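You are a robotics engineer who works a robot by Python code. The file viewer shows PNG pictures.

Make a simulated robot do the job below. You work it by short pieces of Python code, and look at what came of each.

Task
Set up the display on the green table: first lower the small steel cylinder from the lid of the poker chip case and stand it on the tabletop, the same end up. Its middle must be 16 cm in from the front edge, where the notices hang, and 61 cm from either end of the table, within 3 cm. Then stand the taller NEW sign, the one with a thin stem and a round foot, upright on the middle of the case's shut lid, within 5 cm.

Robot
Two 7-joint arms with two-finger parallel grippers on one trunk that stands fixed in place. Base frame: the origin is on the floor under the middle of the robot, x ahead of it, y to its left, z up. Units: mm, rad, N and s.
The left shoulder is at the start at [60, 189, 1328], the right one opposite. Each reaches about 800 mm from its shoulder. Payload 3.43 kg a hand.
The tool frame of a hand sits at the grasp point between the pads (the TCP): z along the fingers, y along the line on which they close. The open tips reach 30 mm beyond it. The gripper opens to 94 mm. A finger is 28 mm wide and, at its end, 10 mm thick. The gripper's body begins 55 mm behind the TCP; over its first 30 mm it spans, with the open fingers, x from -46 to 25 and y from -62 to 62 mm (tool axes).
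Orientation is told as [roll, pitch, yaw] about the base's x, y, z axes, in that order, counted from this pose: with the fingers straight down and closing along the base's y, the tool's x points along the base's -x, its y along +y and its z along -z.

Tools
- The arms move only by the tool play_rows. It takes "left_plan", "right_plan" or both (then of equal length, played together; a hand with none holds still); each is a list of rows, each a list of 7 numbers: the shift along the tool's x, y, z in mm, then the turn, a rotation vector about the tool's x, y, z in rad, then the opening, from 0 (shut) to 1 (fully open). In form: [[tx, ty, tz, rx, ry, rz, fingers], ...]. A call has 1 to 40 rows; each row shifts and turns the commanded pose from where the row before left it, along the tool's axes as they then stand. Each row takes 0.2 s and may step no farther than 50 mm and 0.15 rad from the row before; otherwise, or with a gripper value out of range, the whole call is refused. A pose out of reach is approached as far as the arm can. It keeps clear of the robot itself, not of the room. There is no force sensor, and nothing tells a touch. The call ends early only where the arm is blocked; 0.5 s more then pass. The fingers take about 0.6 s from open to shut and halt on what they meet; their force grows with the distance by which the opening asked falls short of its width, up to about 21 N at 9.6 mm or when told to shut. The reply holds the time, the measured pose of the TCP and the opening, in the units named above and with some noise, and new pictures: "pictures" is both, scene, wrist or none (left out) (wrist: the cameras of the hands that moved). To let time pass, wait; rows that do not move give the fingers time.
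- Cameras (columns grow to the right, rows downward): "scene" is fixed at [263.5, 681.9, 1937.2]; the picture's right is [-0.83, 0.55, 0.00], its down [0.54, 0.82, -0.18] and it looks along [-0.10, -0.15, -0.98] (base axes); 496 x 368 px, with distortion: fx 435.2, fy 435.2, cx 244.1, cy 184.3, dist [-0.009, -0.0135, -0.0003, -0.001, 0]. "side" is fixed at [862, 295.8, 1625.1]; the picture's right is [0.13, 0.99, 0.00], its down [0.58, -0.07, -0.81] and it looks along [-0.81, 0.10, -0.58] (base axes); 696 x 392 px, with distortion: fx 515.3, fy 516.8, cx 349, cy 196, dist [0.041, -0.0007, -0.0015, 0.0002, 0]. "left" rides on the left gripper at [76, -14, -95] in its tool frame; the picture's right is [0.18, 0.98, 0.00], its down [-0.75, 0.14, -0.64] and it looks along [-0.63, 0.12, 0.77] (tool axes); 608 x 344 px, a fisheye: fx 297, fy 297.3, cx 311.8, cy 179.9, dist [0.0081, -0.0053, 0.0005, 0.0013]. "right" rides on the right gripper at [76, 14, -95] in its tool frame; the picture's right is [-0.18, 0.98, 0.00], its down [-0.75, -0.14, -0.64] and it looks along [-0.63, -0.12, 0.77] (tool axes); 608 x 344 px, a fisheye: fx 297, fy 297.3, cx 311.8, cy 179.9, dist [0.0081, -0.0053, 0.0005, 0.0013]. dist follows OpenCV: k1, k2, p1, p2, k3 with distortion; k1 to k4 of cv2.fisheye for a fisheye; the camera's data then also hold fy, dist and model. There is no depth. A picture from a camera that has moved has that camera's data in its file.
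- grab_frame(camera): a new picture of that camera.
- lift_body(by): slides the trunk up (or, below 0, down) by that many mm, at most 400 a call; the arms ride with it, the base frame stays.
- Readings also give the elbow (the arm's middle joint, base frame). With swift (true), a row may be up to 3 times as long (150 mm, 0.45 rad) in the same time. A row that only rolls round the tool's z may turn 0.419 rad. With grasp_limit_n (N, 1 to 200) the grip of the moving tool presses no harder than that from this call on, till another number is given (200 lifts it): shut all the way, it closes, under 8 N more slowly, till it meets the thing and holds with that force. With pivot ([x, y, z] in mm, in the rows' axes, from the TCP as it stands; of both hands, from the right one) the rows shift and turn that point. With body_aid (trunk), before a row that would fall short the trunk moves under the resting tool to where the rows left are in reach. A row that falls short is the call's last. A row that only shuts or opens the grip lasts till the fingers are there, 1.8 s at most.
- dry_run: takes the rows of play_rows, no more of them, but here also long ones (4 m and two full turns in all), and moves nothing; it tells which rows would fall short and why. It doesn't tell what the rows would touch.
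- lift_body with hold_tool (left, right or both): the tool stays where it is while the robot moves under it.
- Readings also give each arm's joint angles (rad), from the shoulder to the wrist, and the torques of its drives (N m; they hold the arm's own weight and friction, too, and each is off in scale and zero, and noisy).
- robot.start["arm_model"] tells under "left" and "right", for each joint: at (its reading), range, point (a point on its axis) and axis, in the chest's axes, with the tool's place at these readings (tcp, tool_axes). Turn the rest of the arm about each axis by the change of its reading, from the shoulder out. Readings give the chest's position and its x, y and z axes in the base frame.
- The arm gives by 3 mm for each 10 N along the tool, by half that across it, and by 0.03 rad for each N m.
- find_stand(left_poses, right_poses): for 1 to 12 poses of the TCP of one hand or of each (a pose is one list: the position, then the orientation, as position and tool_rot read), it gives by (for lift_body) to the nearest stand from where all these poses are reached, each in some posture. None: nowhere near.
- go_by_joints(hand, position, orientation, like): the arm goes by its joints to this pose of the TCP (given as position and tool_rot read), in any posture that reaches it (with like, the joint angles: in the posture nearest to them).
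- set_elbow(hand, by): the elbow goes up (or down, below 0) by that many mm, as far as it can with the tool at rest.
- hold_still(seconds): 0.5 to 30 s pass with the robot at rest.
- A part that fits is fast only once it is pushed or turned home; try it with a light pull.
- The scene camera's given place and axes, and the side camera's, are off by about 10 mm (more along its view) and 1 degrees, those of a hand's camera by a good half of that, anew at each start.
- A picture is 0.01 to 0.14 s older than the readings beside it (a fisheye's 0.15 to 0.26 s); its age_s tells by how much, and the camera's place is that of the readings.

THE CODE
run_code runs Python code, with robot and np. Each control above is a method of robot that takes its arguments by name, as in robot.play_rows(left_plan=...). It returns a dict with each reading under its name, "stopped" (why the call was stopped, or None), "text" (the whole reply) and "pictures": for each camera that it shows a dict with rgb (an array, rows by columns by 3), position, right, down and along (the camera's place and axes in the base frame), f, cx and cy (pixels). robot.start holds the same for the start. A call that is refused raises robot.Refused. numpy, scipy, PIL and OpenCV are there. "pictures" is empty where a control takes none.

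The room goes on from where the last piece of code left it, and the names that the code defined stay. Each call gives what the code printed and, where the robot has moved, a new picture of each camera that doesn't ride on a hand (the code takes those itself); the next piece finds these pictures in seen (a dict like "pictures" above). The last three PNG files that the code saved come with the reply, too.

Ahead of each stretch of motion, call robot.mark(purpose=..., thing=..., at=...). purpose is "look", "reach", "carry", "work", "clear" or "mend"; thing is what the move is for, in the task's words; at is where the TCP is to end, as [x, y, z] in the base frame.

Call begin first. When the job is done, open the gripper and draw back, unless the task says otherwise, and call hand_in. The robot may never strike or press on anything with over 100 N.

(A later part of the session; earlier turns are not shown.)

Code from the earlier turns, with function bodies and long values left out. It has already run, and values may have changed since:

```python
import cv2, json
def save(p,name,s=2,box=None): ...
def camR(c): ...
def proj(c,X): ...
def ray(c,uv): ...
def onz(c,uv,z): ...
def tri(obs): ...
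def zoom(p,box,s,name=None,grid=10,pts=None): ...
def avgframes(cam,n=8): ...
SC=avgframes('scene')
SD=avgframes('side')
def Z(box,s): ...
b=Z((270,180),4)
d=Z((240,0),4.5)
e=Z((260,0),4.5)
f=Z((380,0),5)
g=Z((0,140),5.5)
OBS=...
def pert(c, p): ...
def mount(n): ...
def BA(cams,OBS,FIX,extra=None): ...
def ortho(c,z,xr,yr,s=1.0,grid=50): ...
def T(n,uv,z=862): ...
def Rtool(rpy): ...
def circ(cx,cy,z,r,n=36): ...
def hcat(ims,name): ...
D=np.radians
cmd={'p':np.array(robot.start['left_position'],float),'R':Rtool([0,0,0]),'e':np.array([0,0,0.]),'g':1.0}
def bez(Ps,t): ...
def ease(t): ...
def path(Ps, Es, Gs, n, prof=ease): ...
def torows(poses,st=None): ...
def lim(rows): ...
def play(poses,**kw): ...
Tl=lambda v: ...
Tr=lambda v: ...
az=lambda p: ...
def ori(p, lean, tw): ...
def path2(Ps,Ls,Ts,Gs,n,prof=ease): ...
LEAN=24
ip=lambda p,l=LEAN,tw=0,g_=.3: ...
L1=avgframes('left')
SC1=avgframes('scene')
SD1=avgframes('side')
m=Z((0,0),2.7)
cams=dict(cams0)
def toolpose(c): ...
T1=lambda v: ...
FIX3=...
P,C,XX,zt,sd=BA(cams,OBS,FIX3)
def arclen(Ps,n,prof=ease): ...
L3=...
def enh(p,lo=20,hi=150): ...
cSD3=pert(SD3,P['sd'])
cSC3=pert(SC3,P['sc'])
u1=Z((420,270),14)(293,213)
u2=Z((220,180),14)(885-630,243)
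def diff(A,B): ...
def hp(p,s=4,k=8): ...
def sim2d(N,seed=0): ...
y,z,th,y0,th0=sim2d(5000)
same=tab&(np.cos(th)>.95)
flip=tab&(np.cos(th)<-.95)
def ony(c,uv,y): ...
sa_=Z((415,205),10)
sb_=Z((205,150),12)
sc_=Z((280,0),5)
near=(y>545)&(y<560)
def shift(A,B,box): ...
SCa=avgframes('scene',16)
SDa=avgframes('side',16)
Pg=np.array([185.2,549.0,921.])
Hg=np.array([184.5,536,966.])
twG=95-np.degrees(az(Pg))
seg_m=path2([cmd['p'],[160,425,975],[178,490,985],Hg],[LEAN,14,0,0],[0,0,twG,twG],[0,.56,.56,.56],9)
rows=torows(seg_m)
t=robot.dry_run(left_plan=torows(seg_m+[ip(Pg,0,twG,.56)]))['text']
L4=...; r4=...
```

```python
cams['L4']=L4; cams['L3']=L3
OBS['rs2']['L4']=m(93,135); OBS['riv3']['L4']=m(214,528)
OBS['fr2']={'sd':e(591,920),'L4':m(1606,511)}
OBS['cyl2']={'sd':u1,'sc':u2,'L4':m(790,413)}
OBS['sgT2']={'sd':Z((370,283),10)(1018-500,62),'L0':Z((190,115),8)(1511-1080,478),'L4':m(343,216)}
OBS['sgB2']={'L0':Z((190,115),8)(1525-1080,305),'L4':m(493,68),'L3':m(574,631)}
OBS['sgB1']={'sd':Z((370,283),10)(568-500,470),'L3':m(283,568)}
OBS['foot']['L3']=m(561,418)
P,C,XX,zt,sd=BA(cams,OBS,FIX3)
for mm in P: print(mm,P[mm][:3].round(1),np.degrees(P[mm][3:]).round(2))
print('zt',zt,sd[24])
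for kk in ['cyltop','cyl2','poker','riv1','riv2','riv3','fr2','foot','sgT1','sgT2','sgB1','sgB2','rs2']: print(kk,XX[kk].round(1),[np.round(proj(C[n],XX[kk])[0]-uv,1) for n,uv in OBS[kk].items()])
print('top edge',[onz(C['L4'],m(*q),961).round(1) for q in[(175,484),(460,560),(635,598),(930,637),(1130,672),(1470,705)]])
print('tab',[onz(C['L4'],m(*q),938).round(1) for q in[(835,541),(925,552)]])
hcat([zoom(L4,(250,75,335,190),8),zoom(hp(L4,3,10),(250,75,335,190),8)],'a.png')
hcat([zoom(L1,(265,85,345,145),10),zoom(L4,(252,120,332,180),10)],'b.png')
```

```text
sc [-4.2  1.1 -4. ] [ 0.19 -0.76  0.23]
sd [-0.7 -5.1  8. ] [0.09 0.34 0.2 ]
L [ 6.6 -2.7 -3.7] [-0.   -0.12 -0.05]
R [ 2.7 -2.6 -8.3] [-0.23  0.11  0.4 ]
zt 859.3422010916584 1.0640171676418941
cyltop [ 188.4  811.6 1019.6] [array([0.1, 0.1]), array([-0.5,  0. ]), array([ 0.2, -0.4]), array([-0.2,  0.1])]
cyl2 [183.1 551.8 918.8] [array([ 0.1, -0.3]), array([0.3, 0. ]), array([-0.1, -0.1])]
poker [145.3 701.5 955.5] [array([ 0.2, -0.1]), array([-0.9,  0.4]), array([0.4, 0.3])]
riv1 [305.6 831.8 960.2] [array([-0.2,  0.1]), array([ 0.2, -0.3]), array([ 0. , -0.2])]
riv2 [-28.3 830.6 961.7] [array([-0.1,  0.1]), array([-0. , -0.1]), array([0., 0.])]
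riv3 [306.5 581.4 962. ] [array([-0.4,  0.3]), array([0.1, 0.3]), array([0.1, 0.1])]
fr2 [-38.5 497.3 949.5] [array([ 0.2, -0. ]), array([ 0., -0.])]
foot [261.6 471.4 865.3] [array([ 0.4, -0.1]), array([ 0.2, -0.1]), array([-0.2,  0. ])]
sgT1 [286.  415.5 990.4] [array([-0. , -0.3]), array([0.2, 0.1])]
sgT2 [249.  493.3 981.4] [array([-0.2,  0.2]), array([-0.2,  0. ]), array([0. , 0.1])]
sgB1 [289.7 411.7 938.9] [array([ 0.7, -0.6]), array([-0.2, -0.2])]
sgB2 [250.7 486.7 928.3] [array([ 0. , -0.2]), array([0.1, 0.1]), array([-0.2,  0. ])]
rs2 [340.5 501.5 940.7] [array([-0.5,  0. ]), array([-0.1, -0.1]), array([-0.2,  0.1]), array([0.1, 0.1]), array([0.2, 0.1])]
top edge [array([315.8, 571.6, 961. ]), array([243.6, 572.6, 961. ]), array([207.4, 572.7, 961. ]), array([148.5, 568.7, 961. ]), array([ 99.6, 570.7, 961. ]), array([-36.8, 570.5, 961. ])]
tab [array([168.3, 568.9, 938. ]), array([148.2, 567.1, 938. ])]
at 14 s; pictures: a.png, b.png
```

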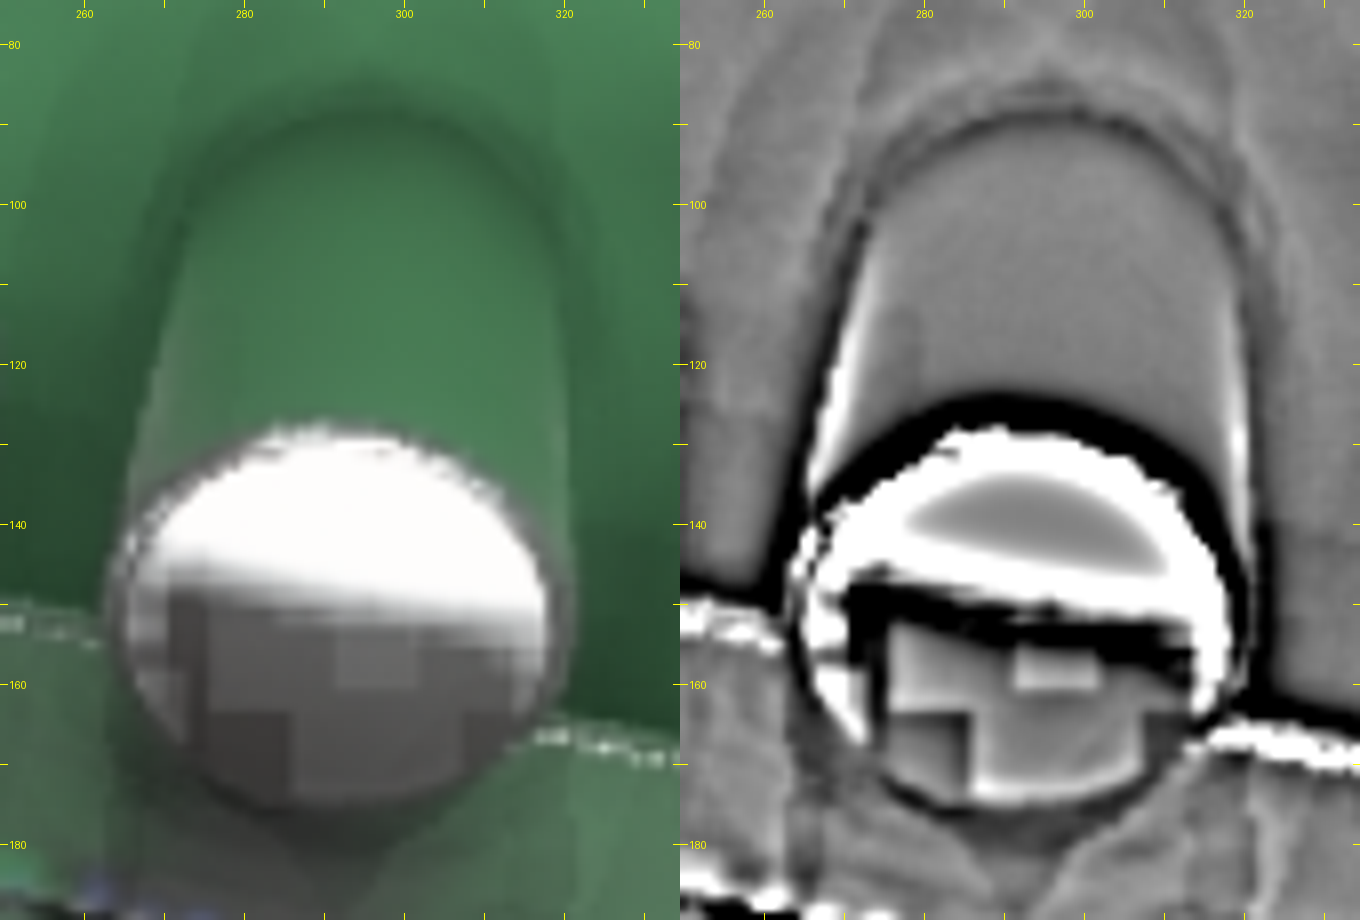

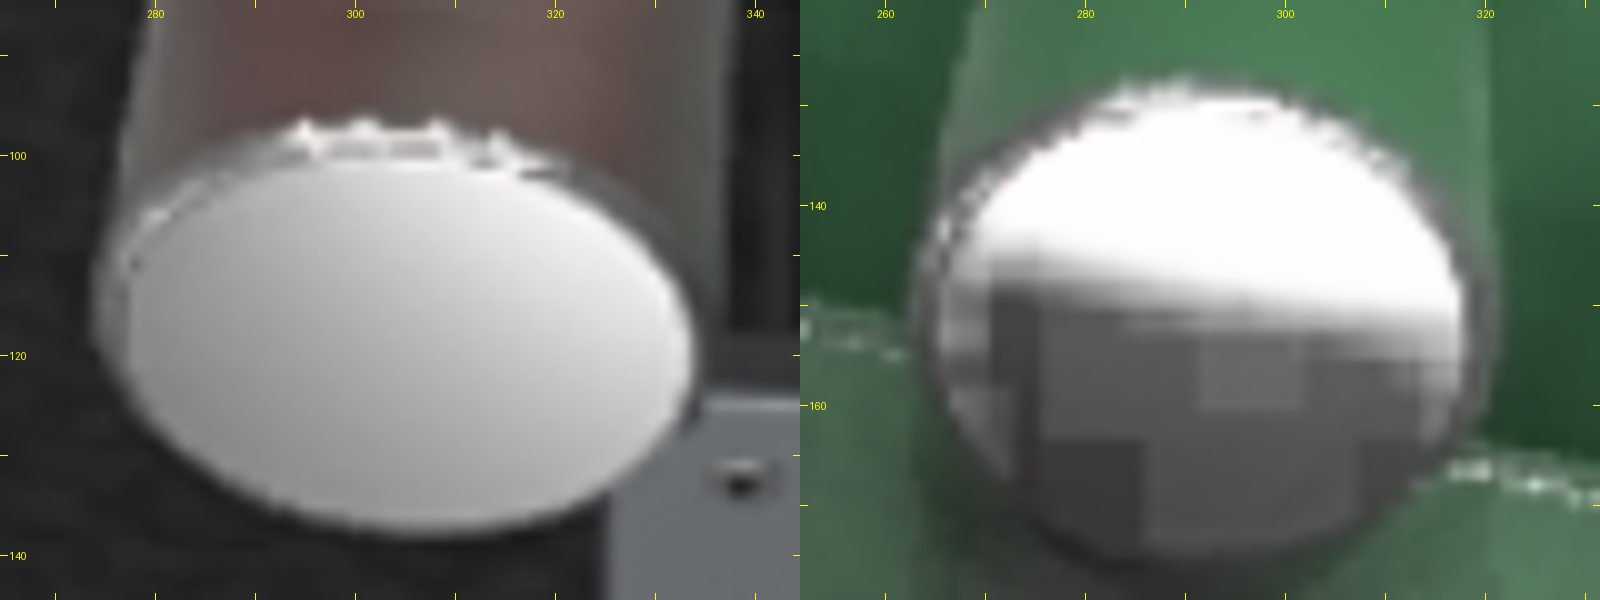

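```python
p4,R4=toolpose(L4); print(p4,r4['left_position'])
off=cmd['p']-(p4+np.array(r4['left_position']))/2; print(off)
Pg=np.array([183.3,548.6,922.])+off
seg=path2([cmd['p'],Pg+[0,-2,22],Pg],[0,0],[twG,twG],[.56,.54],5)
seg.append((seg[-1][0],seg[-1][1],0.0))
r=play(seg); r5=r
L5=avgframes('left',12); SD5=avgframes('side')
zoom(L5,(120,0,500,290),4,'a.png'); zoom(SD5,(380,230,490,350),8,'b.png')
```

```text
[182.26312472 533.86479554 966.74632602] [182.6, 534.8, 966.7]
[ 2.06843764  1.66760223 -0.72316301]
(6, np.float64(14.5), np.float64(0.004))
stopped None
clock: 16.2
left_position: [183.4, 547.8, 920.6]
left_tool_rot: [0.001, 0.002, 1.656]
left_gripper_width: 34.7
left_joint angles: [1.239, 1.065, 0.426, 1.489, -0.002, 0.164, 0.419]
left_joint torques: [-0.3, -15.43, -6.98, -1.6, 0.14, -0.17, -0.14]
left_elbow: [159.9, 472.7, 1389.0]
right_position: [348.3, 32.8, 1223.1]
right_tool_rot: [-0.002, 0.001, 0.0]
right_gripper_width: 93.8
right_joint angles: [-0.653, 0.159, 0.482, 1.723, 0.0, 0.778, 0.653]
right_joint torques: [-0.44, -10.58, -6.13, -4.5, 0.12, 0.06, 0.07]
right_elbow: [180.4, -98.0, 1598.2]
left joints allow a turn about the tool's z of: [3.316, -2.443]
trunk travel left (down, up): [-906.0, 84.0]
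chest position: [0.6, 3.0, 1333.3]
chest axes: [[1.0, 0.0, -0.0006], [0.0, 1.0, -0.0018], [0.0006, 0.0018, 1.0]]
cmd [185.4 550.3 921.3] [0.    0.    1.659]
at 16 s; pictures: scene, side, a.png, b.png
```

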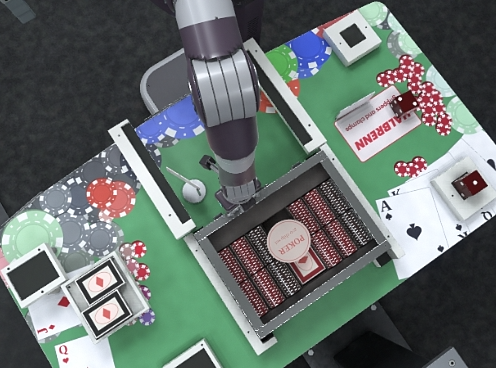

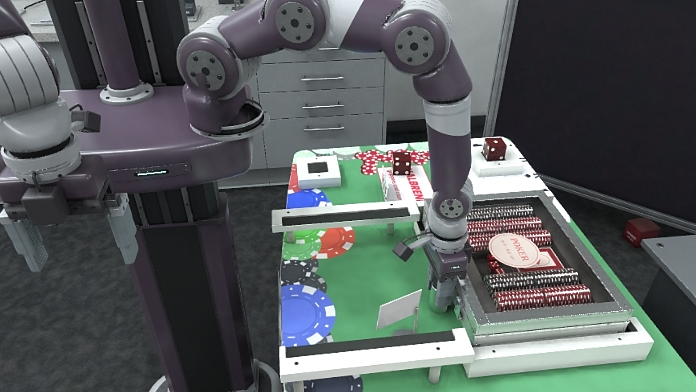

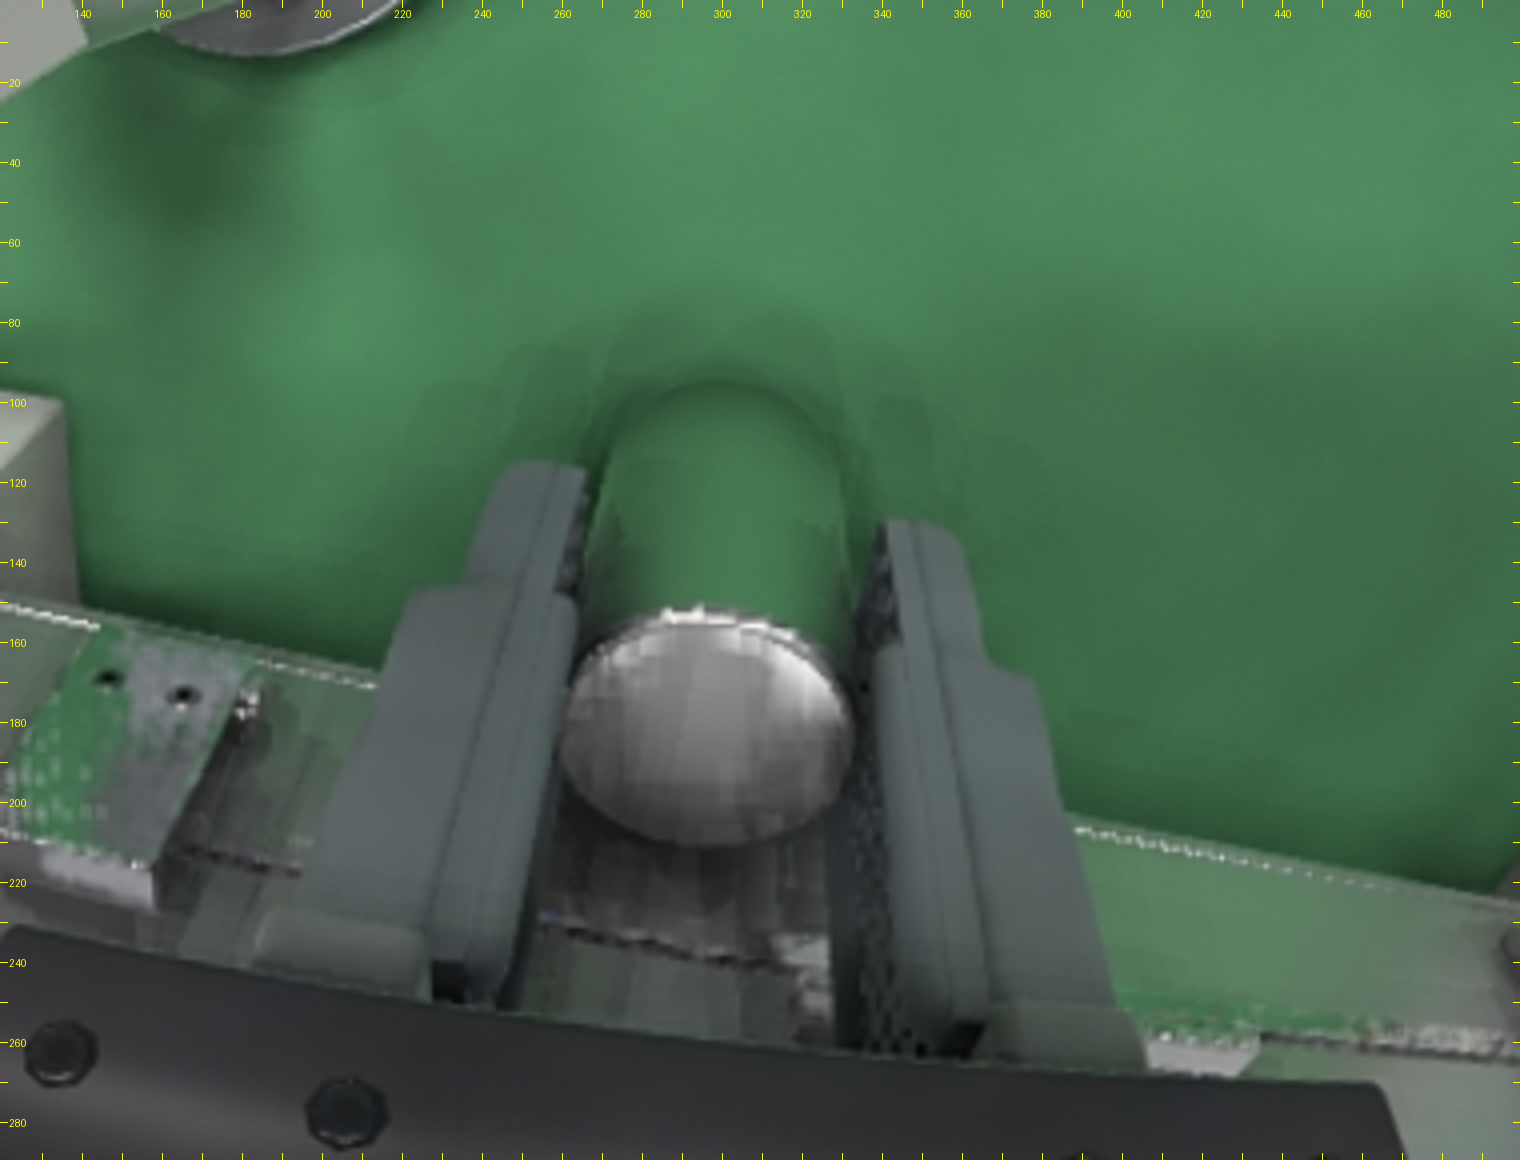

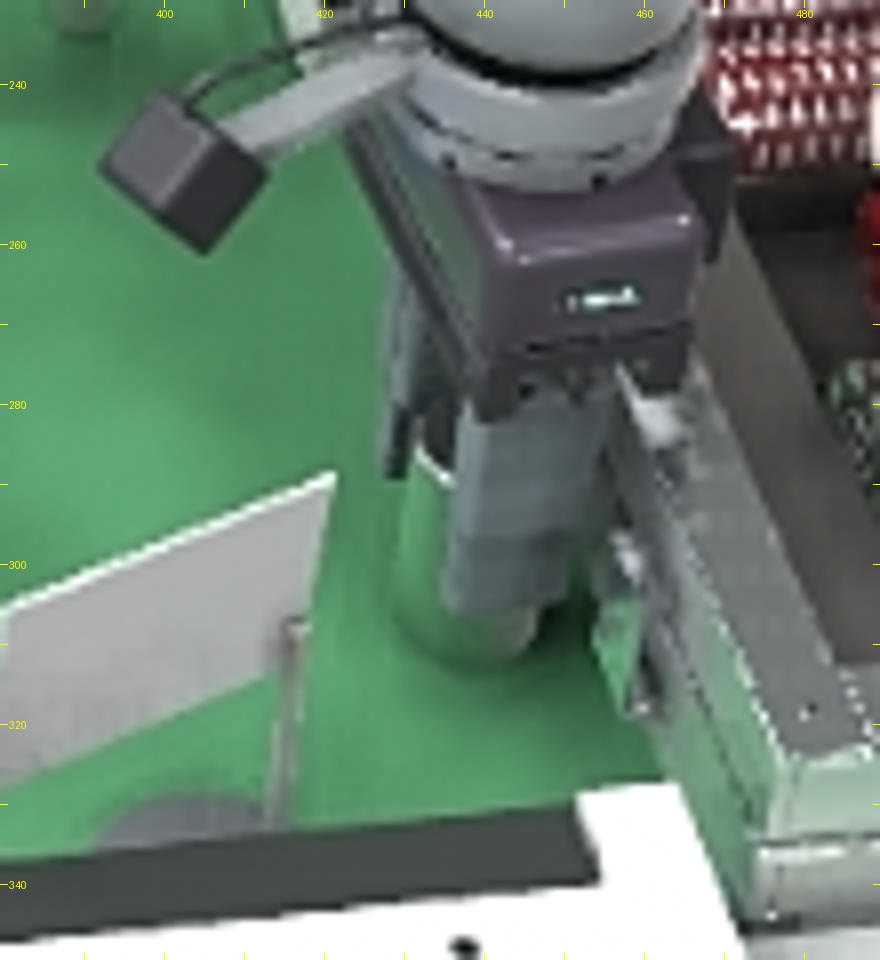

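```python
Pt=np.array([157.5,404.5,0])+[off[0],off[1],cmd['p'][2]]   # the cylinder's axis is about 3 mm beyond the TCP
Ht=Pt+[0,0,10]
Ps_=[cmd['p'],cmd['p']+[-2,-10,18],[160,520,936],[Pt[0],Pt[1]+15,934],Ht]
pr=arclen(Ps_,9); yaw=cmd['e'][2]
seg=[(bez(Ps_,pr(i/9)),np.array([0,0,yaw]),0.) for i in range(1,10)]
for q in seg: print(q[0].round(0),end=' ')
t=robot.dry_run(left_plan=torows(seg+[(Pt,np.array([0,0,yaw]),0.)]))['text']; print(t)
if 'every row' in t:
    robot.mark(purpose='carry',thing='small steel cylinder',at=[float(x) for x in Pt])
    r=play(seg); r6=r
    L6=avgframes('left',12); SD6=avgframes('side')
    hcat([zoom(L5,(230,70,370,230),6),zoom(L6,(230,70,370,230),6)],'a.png'); zoom(SD6,(290,200,440,340),7,'b.png'); zoom(L6,(0,0,608,344),2.7,'c.png')
```

```text
[185. 548. 925.] [180. 537. 931.] [173. 519. 934.] [167. 495. 935.] [163. 469. 935.] [161. 444. 934.] [160. 424. 933.] [160. 411. 932.] [160. 406. 931.] every row is in reach
(9, np.float64(26.4), np.float64(0.0))
stopped None
clock: 18.4
left_position: [157.1, 403.5, 931.9]
left_tool_rot: [0.003, 0.002, 1.656]
left_gripper_width: 34.9
left_joint angles: [1.141, 0.843, 0.709, 1.876, 0.005, -0.283, 0.51]
left_joint torques: [0.11, -11.78, -4.89, 1.18, 0.06, -0.06, -0.11]
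left_elbow: [175.6, 443.1, 1406.9]
right_position: [348.7, 32.9, 1223.0]
right_tool_rot: [-0.002, 0.002, 0.0]
right_gripper_width: 93.8
right_joint angles: [-0.653, 0.159, 0.482, 1.723, 0.0, 0.778, 0.653]
right_joint torques: [-0.32, -10.85, -6.12, -4.39, 0.11, 0.06, 0.04]
right_elbow: [180.4, -98.0, 1598.2]
left joints allow a turn about the tool's z of: [3.491, -2.443]
trunk travel left (down, up): [-906.0, 84.0]
chest position: [0.9, 3.0, 1333.2]
chest axes: [[1.0, 0.0, -0.0009], [0.0, 1.0, -0.0018], [0.0009, 0.0018, 1.0]]
cmd [159.6 406.2 931.3] [0.    0.    1.659]
at 18 s; pictures: scene, side, a.png, b.png, c.png
```

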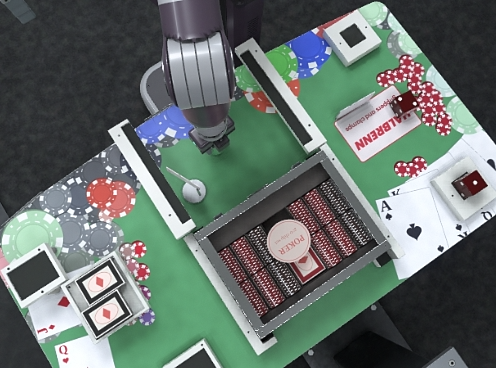

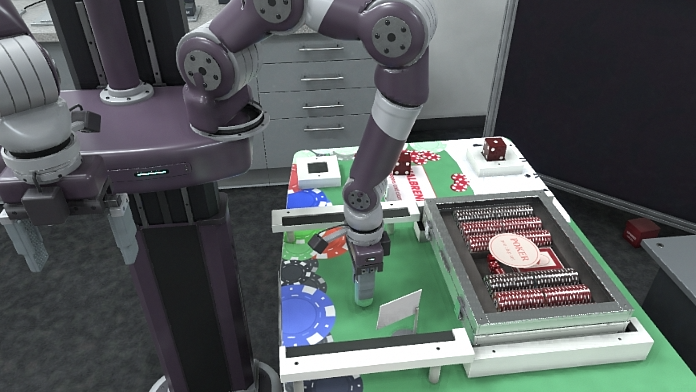

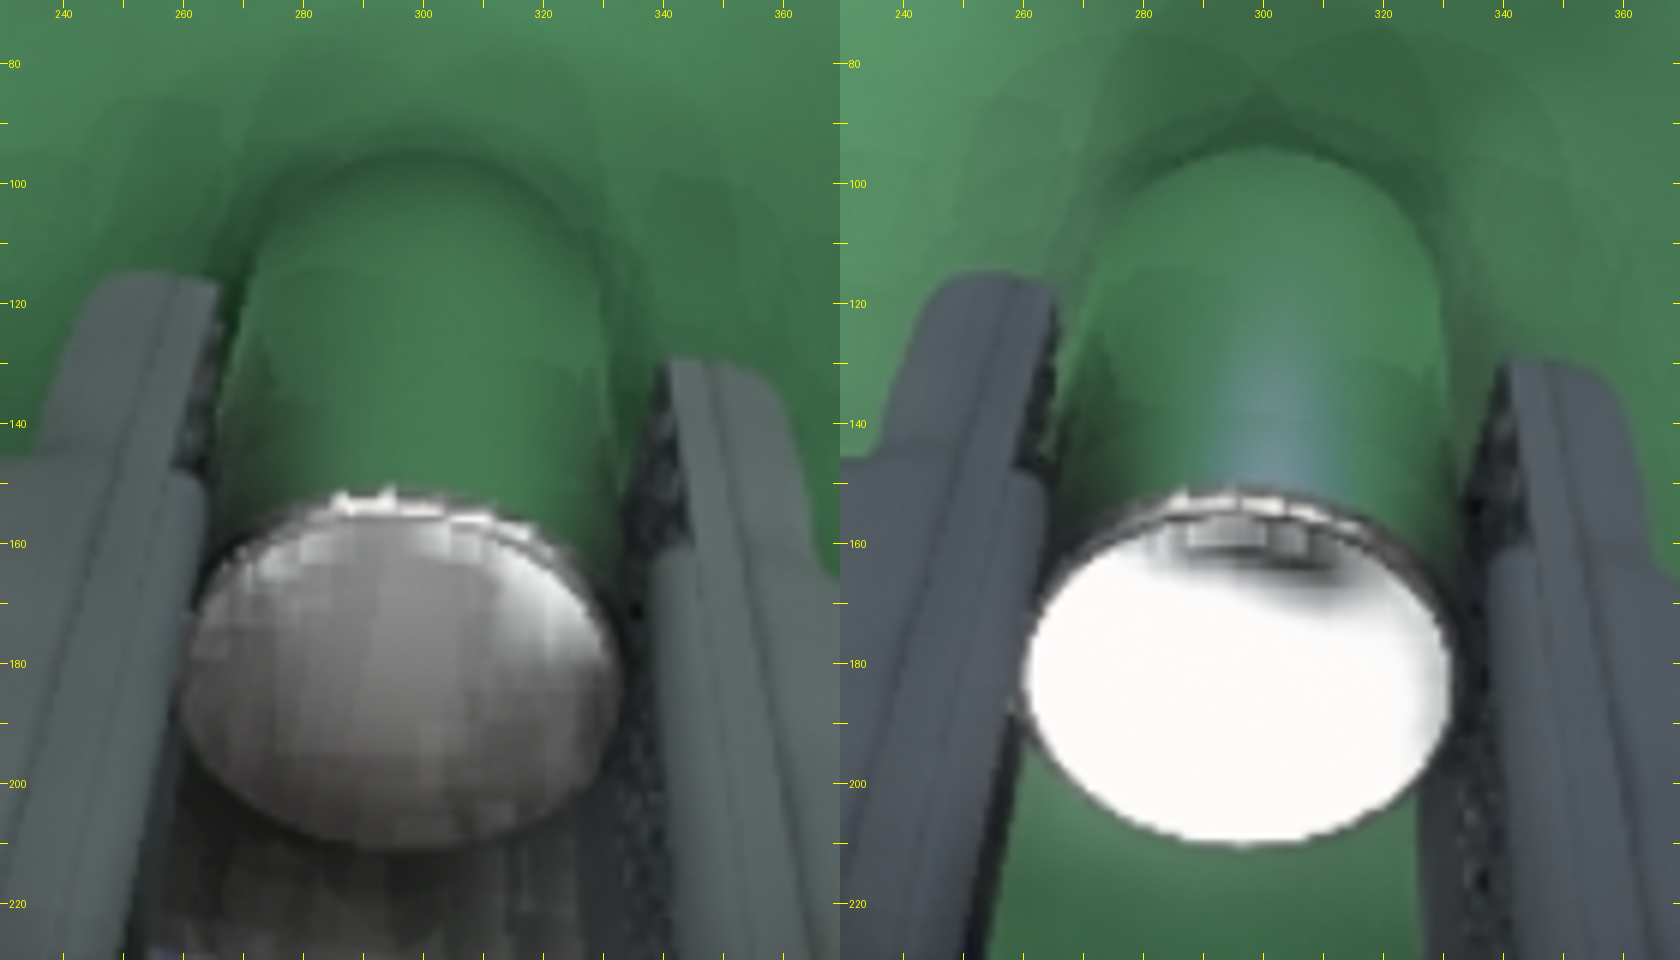

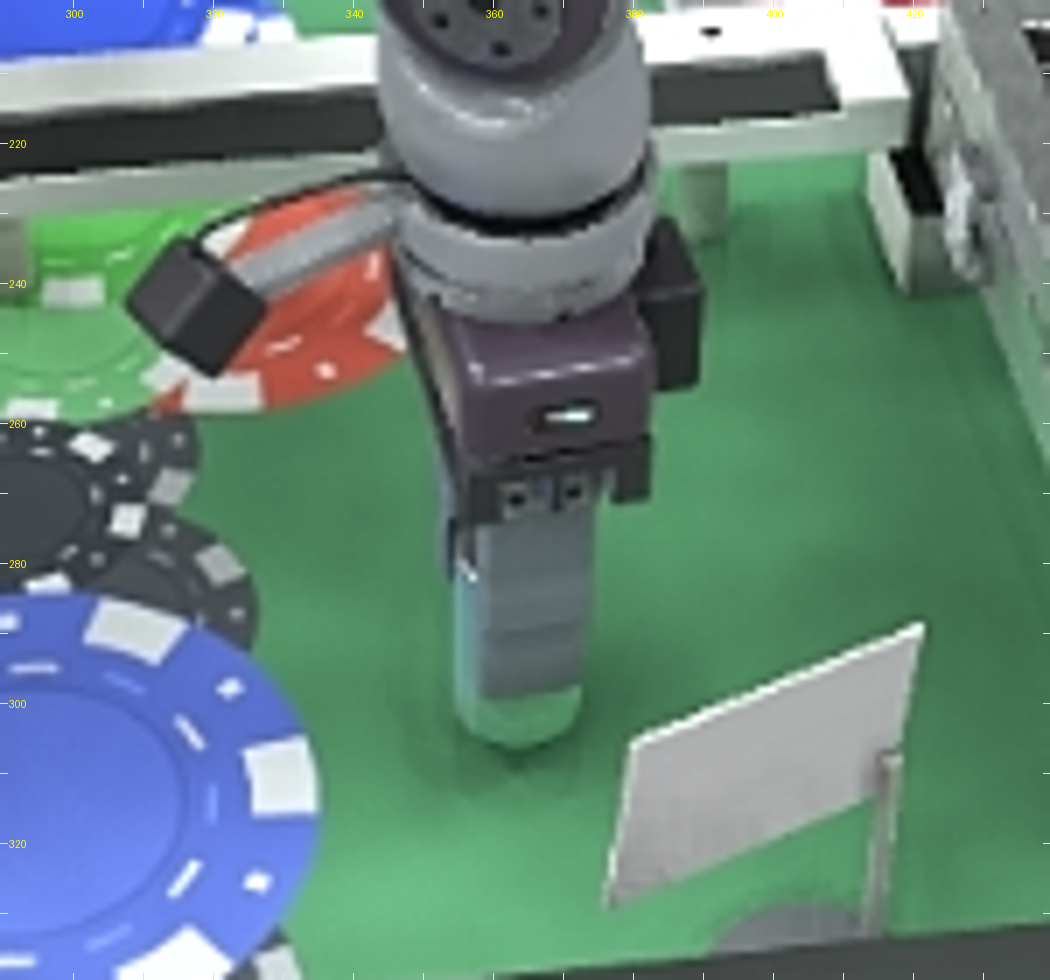

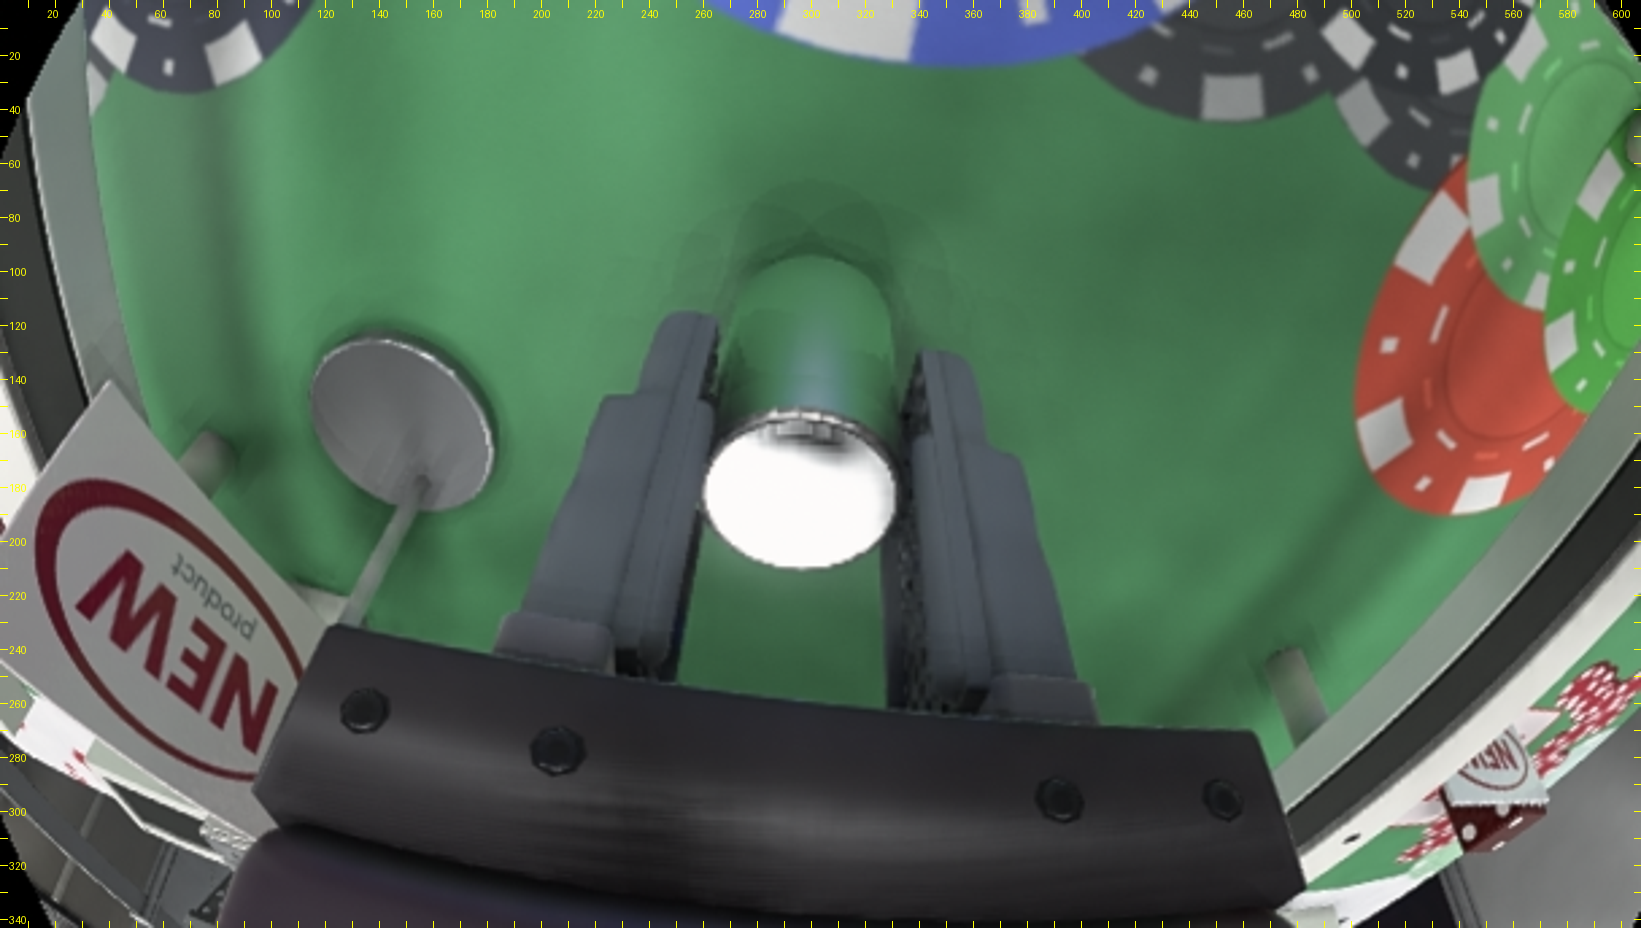

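```python
cams['L6']=L6
OBS['sgB1']['L6']=m(108,380); OBS['foot']['L6']=m(403,424); OBS['fr2']['L6']=m(1352,838)
OBS['stembase']={'L6':m(424,485),'L3':m(602,452),'sc':Z((160,160),10)(402,357)}
OBS['T_o1']={'L6':m(1388,345),'sd':b(321,232),'L4':m(1592,149)}
OBS['T_o2']={'L6':m(1422,484),'sd':b(266,292),'sc':d(83,476)}
OBS.pop('T_o1')
P,C,XX,zt,sd=BA(cams,OBS,FIX3)
print('zt',zt)
for kk in ['T_o2','poker','riv1','riv2','riv3','fr2','foot','stembase','sgT1','sgT2','sgB1','sgB2','rs2']: print(kk,XX[kk].round(1),[np.round(proj(C[n],XX[kk])[0]-uv,1) for n,uv in OBS[kk].items()])
def T(n,uv): return onz(C[n],uv,zt).round(1)[:2]
print('end+',[T('sc',p) for p in [g(55,835),g(150,1003),g(215,1120),g(285,1245)]],[T('R0',p) for p in [f(500,990),f(870,916)]])
print('end-',[T('sc',p) for p in [d(680,50),d(820,238),d(960,415),d(1140,640)]],[T('sd',p) for p in [e(300,669),e(550,652)]])
print('cyl top',onz(C['L6'],Z((230,70),6)(1240-840,680),zt+60+10.5).round(1))
hcat([ortho(C['sc'],zt,(60,260),(210,330),4,grid=20),ortho(C['L0'],zt,(60,260),(210,330),4,grid=20)],'a.png')
ortho(C['sd'],zt,(60,260),(210,330),4,grid=20).save('b.png')
```

```text
zt 866.5135552978311
T_o2 [-25.3 387.5 866.8] [array([ -0.3, -19.9]), array([ 6.4, -9.1]), array([12.4, -0. ])]
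poker [145.  699.4 958.2] [array([ 0.4, -0.2]), array([-1.2,  0.7]), array([0.5, 0.5])]
riv1 [306.  828.9 963. ] [array([-0.2,  0.1]), array([ 0.6, -0.7]), array([ 0. , -0.4])]
riv2 [-28.3 829.5 961.4] [array([-0. ,  0.2]), array([0.2, 0.1]), array([ 0.1, -0.2])]
riv3 [306.6 579.2 965.8] [array([ 0. , -0.1]), array([-0.1,  0.5]), array([ 0.2, -0.1])]
fr2 [-55.2 499.7 941.7] [array([-0.3,  0.7]), array([-0.4,  0.1]), array([0.4, 0.3])]
foot [261.6 468.1 867.6] [array([-0. , -0.1]), array([ 0. , -0.8]), array([-0.6, -0.8]), array([-0.1,  1.6])]
stembase [255.1 485.7 870.6] [array([-0.2,  0.5]), array([ 0. , -0.6]), array([-0.1, -0.4])]
sgT1 [285.5 413.7 993.5] [array([-0. , -0.2]), array([0.1, 0.1])]
sgT2 [249.  491.3 984.8] [array([-0.3,  0.3]), array([-0.2, -0.1]), array([0. , 0.1])]
sgB1 [288.8 407.9 941.5] [array([-0.5,  0. ]), array([-1.1, -0.9]), array([0.2, 1.7])]
sgB2 [251.5 485.4 930.6] [array([ 0.8, -0.2]), array([ 0.2, -0. ]), array([-0.5,  0.2])]
rs2 [340.  499.5 944.9] [array([-0.6,  0.1]), array([ 0.4, -0.5]), array([-0. , -0.1]), array([-0.2,  0.1]), array([ 0.1, -0.1])]
end+ [array([760.2, 431.9]), array([759.6, 516.7]), array([759.6, 574.4]), array([759.6, 635.2])] [array([762.8, 364.1]), array([760.2, 601.7])]
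end- [array([-456.3,  342.4]), array([-451.8,  487.2]), array([-452.1,  621.5]), array([-454.,  787.])] [array([-457.1,  389.7]), array([-457.7,  554.7])]
cyl top [159.1 402.4 937. ]
at 18 s; pictures: a.png, b.png
```

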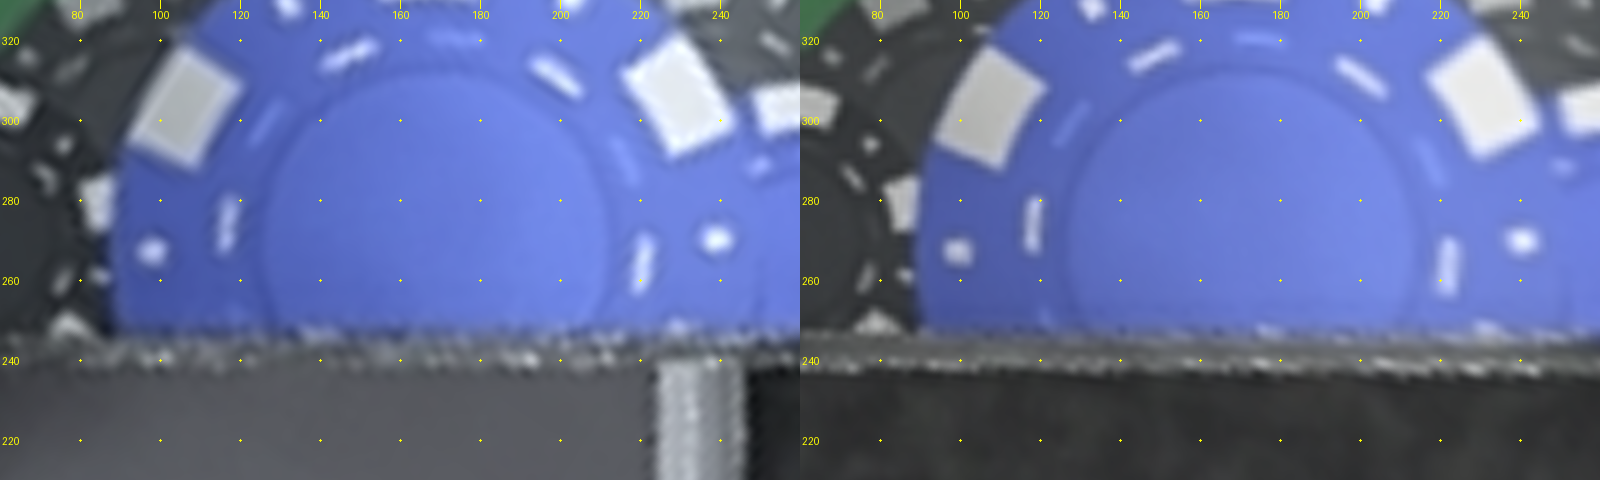

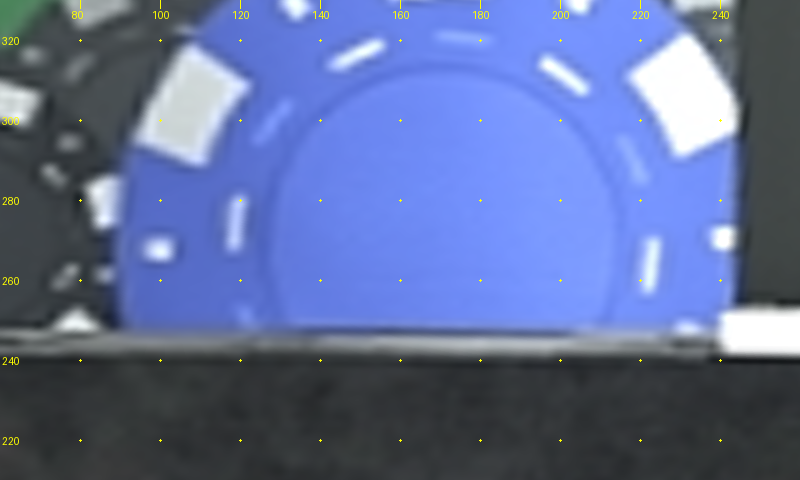

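```python
OBS.pop('T_o2')
OBS['T_o2']={'L6':m(1388,345),'sd':b(266,292),'sc':d(83,476)}
print(tri([(C[n],uv) for n,uv in OBS['T_o2'].items()]))
OBS.pop('T_o2')
P,C,XX,zt,sd=BA(cams,OBS,FIX3)
print('zt',zt)
for kk in ['poker','cyltop','cyl2','riv1','riv2','riv3','fr2','foot','stembase','sgT1','sgT2','sgB1','sgB2','rs2']: print(kk,XX[kk].round(1),[np.round(proj(C[n],XX[kk])[0]-uv,1) for n,uv in OBS[kk].items()])
print('end+',[T('sc',p) for p in [g(55,835),g(150,1003),g(215,1120),g(285,1245)]],[T('R0',p) for p in [f(500,990),f(870,916)]])
print('end-',[T('sc',p) for p in [d(680,50),d(820,238),d(960,415),d(1140,640)]],[T('sd',p) for p in [e(300,669),e(550,652)]])
print('cyl top',onz(C['L6'],Z((230,70),6)(1240-840,680),zt+60+10.5).round(1))
hcat([ortho(C['sc'],zt,(60,260),(210,330),4,grid=20),ortho(C['L0'],zt,(60,260),(210,330),4,grid=20)],'a.png')
```

```text
(array([  1.12027442, 369.38062921, 862.71756453]), [array([2. , 1.7]), array([-0.3,  0.7]), array([-0. ,  0.3])])
zt 863.4275850097262
poker [145.2 699.9 957.5] [array([ 0.4, -0.1]), array([-1. ,  0.5]), array([0.4, 0.4])]
cyltop [ 188.6  810.2 1020.7] [array([0.2, 0.2]), array([-0.5,  0.2]), array([-0.1, -0.3]), array([-0.1,  0.2])]
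cyl2 [183.9 549.9 922.3] [array([ 0.1, -0.2]), array([-0. ,  0.1]), array([-0. , -0.1])]
riv1 [306.  829.6 962.3] [array([-0.2,  0.1]), array([ 0.4, -0.5]), array([ 0. , -0.3])]
riv2 [-28.2 829.6 962. ] [array([-0. ,  0.3]), array([0., 0.]), array([ 0.1, -0.1])]
riv3 [306.8 579.7 964.9] [array([-0.1,  0. ]), array([-0. ,  0.6]), array([ 0.2, -0. ])]
fr2 [-54.6 499.8 941.9] [array([ 0.1, -0.2]), array([-0.5, -0.4]), array([0.4, 0.4])]
foot [261.6 468.7 866.7] [array([ 0.2, -0.2]), array([-0. , -0.7]), array([-0.5, -1. ]), array([-0.2,  1.8])]
stembase [255.1 486.1 869.8] [array([-0.3,  0.7]), array([ 0. , -0.8]), array([ 0.1, -0.6])]
sgT1 [286.  414.  992.7] [array([-0. , -0.2]), array([0.1, 0.1])]
sgT2 [249.1 491.8 984. ] [array([-0.2,  0.2]), array([-0.2,  0.1]), array([0. , 0.1])]
sgB1 [289.2 408.5 940.5] [array([-0.3, -0.2]), array([-1. , -1.4]), array([0.2, 1.7])]
sgB2 [251.4 485.7 930. ] [array([ 0.6, -0.1]), array([ 0.2, -0. ]), array([-0.4,  0.1])]
rs2 [340.5 499.9 943.7] [array([-0.5,  0.2]), array([ 0.2, -0.3]), array([-0. ,  0.1]), array([0.1, 0.1]), array([ 0.2, -0.1])]
end+ [array([762.6, 432.5]), array([761.9, 517.6]), array([762. , 575.5]), array([761.9, 636.4])] [array([765., 364.]), array([762. , 601.8])]
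end- [array([-456.5,  341.3]), array([-452.5,  486.3]), array([-453.2,  620.8]), array([-455.6,  786.7])] [array([-453.2,  387.2]), array([-454.3,  552. ])]
cyl top [158.6 405.  933.9]
at 18 s; pictures: a.png
```

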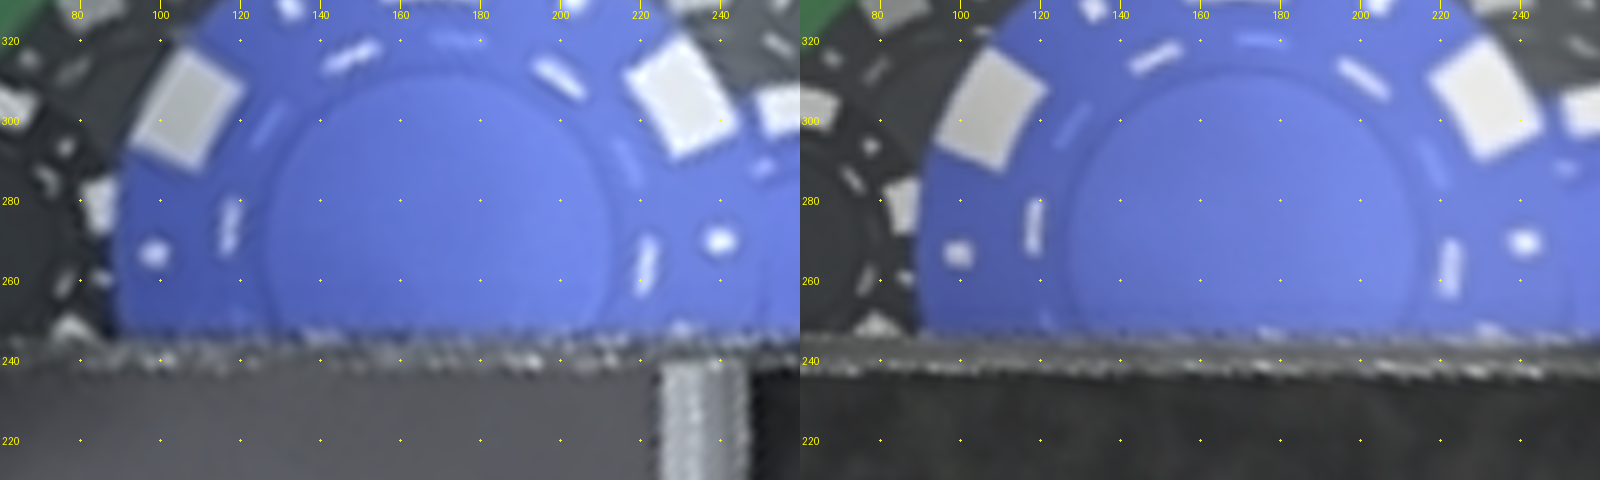

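```python
E=cmd['e'].copy(); Pt=np.array([cmd['p'][0]-2,cmd['p'][1],919.9])
seg=[(bez([cmd['p'],[Pt[0],Pt[1],924],Pt],ease(i/3)),E,0.) for i in(1,2,3)]
robot.mark(purpose='carry',thing='small steel cylinder',at=[float(x) for x in Pt])
r=play(seg)
L7=avgframes('left',4)
robot.mark(purpose='clear',thing='small steel cylinder',at=[float(x) for x in Pt])
r=play([(Pt,E,.58)])
L8=avgframes('left',4)
hcat([zoom(L7,(220,70,380,230),5),zoom(L8,(220,70,380,230),5)],'a.png')
Ps=np.array([261.6,468.,991.5])+[1.5,1.5,-.5]; Hs=Ps+[0,0,46]; Es=np.array([0,0,D(115.5)])
Ps_=[Pt,Pt+[0,0,140],[235,452,1085],Hs]; pr=arclen(Ps_,11)
seg_s=[(bez(Ps_,pr(i/11)),bez([E,E,Es,Es],pr(i/11)),float(bez([[.58],[.62],[.5],[.4]],pr(i/11))[0])) for i in range(1,12)]
for q in seg_s: print(q[0].round(0),round(q[2],2),end=' ')
print(lim(torows(seg_s)),robot.dry_run(left_plan=torows(seg_s+[(Ps,Es,.4)]))['text'])
```

```text
(3, np.float64(5.8), np.float64(0.0))
stopped None
clock: 19.4
left_position: [155.8, 404.7, 920.7]
left_tool_rot: [0.001, 0.003, 1.656]
left_gripper_width: 34.9
left_joint angles: [1.152, 0.88, 0.716, 1.845, -0.002, -0.297, 0.506]
left_joint torques: [-0.32, -11.43, -3.9, 1.93, 0.2, 0.04, -0.14]
left_elbow: [174.6, 446.4, 1396.6]
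right_position: [348.4, 32.6, 1223.1]
right_tool_rot: [-0.002, 0.001, 0.0]
right_gripper_width: 93.8
right_joint angles: [-0.653, 0.159, 0.482, 1.723, 0.0, 0.778, 0.653]
right_joint torques: [-0.59, -10.37, -6.08, -4.43, 0.12, 0.03, 0.06]
right_elbow: [180.4, -98.0, 1598.2]
left joints allow a turn about the tool's z of: [3.491, -2.443]
trunk travel left (down, up): [-906.0, 84.0]
chest position: [0.7, 2.8, 1333.3]
chest axes: [[1.0, 0.0, -0.0006], [0.0, 1.0, -0.0016], [0.0006, 0.0016, 1.0]]
cmd [157.6 406.2 919.9] [0.    0.    1.659]
(1, np.float64(0.0), np.float64(0.0))
stopped None
clock: 19.9
left_position: [156.3, 403.7, 920.4]
left_tool_rot: [0.001, 0.003, 1.656]
left_gripper_width: 54.5
left_joint angles: [1.152, 0.883, 0.716, 1.841, -0.002, -0.295, 0.506]
left_joint torques: [-0.32, -11.36, -3.95, 1.38, 0.18, -0.13, -0.17]
left_elbow: [173.6, 443.4, 1395.7]
right_position: [348.4, 32.7, 1223.0]
right_tool_rot: [-0.002, 0.002, 0.0]
right_gripper_width: 93.8
right_joint angles: [-0.653, 0.161, 0.482, 1.721, 0.0, 0.778, 0.653]
right_joint torques: [-0.46, -10.85, -6.15, -4.34, 0.13, 0.11, 0.06]
right_elbow: [180.4, -98.0, 1598.2]
left joints allow a turn about the tool's z of: [3.491, -2.443]
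trunk travel left (down, up): [-906.0, 84.0]
chest position: [0.7, 2.7, 1333.3]
chest axes: [[1.0, 0.0, -0.0007], [0.0, 1.0, -0.0016], [0.0007, 0.0016, 1.0]]
cmd [157.6 406.2 919.9] [0.    0.    1.659]
[158. 406. 924.] 0.58 [158. 406. 938.] 0.58 [160. 408. 959.] 0.59 [165. 410. 986.] 0.59 [ 174.  416. 1014.] 0.58 [ 191.  426. 1040.] 0.56 [ 213.  439. 1057.] 0.52 [ 236.  453. 1058.] 0.47 [ 252.  463. 1050.] 0.43 [ 261.  468. 1041.] 0.41 [ 263.  470. 1037.] 0.4 (11, np.float64(32.2), np.float64(0.087)) every row is in reach
at 20 s; pictures: scene, side, a.png
```

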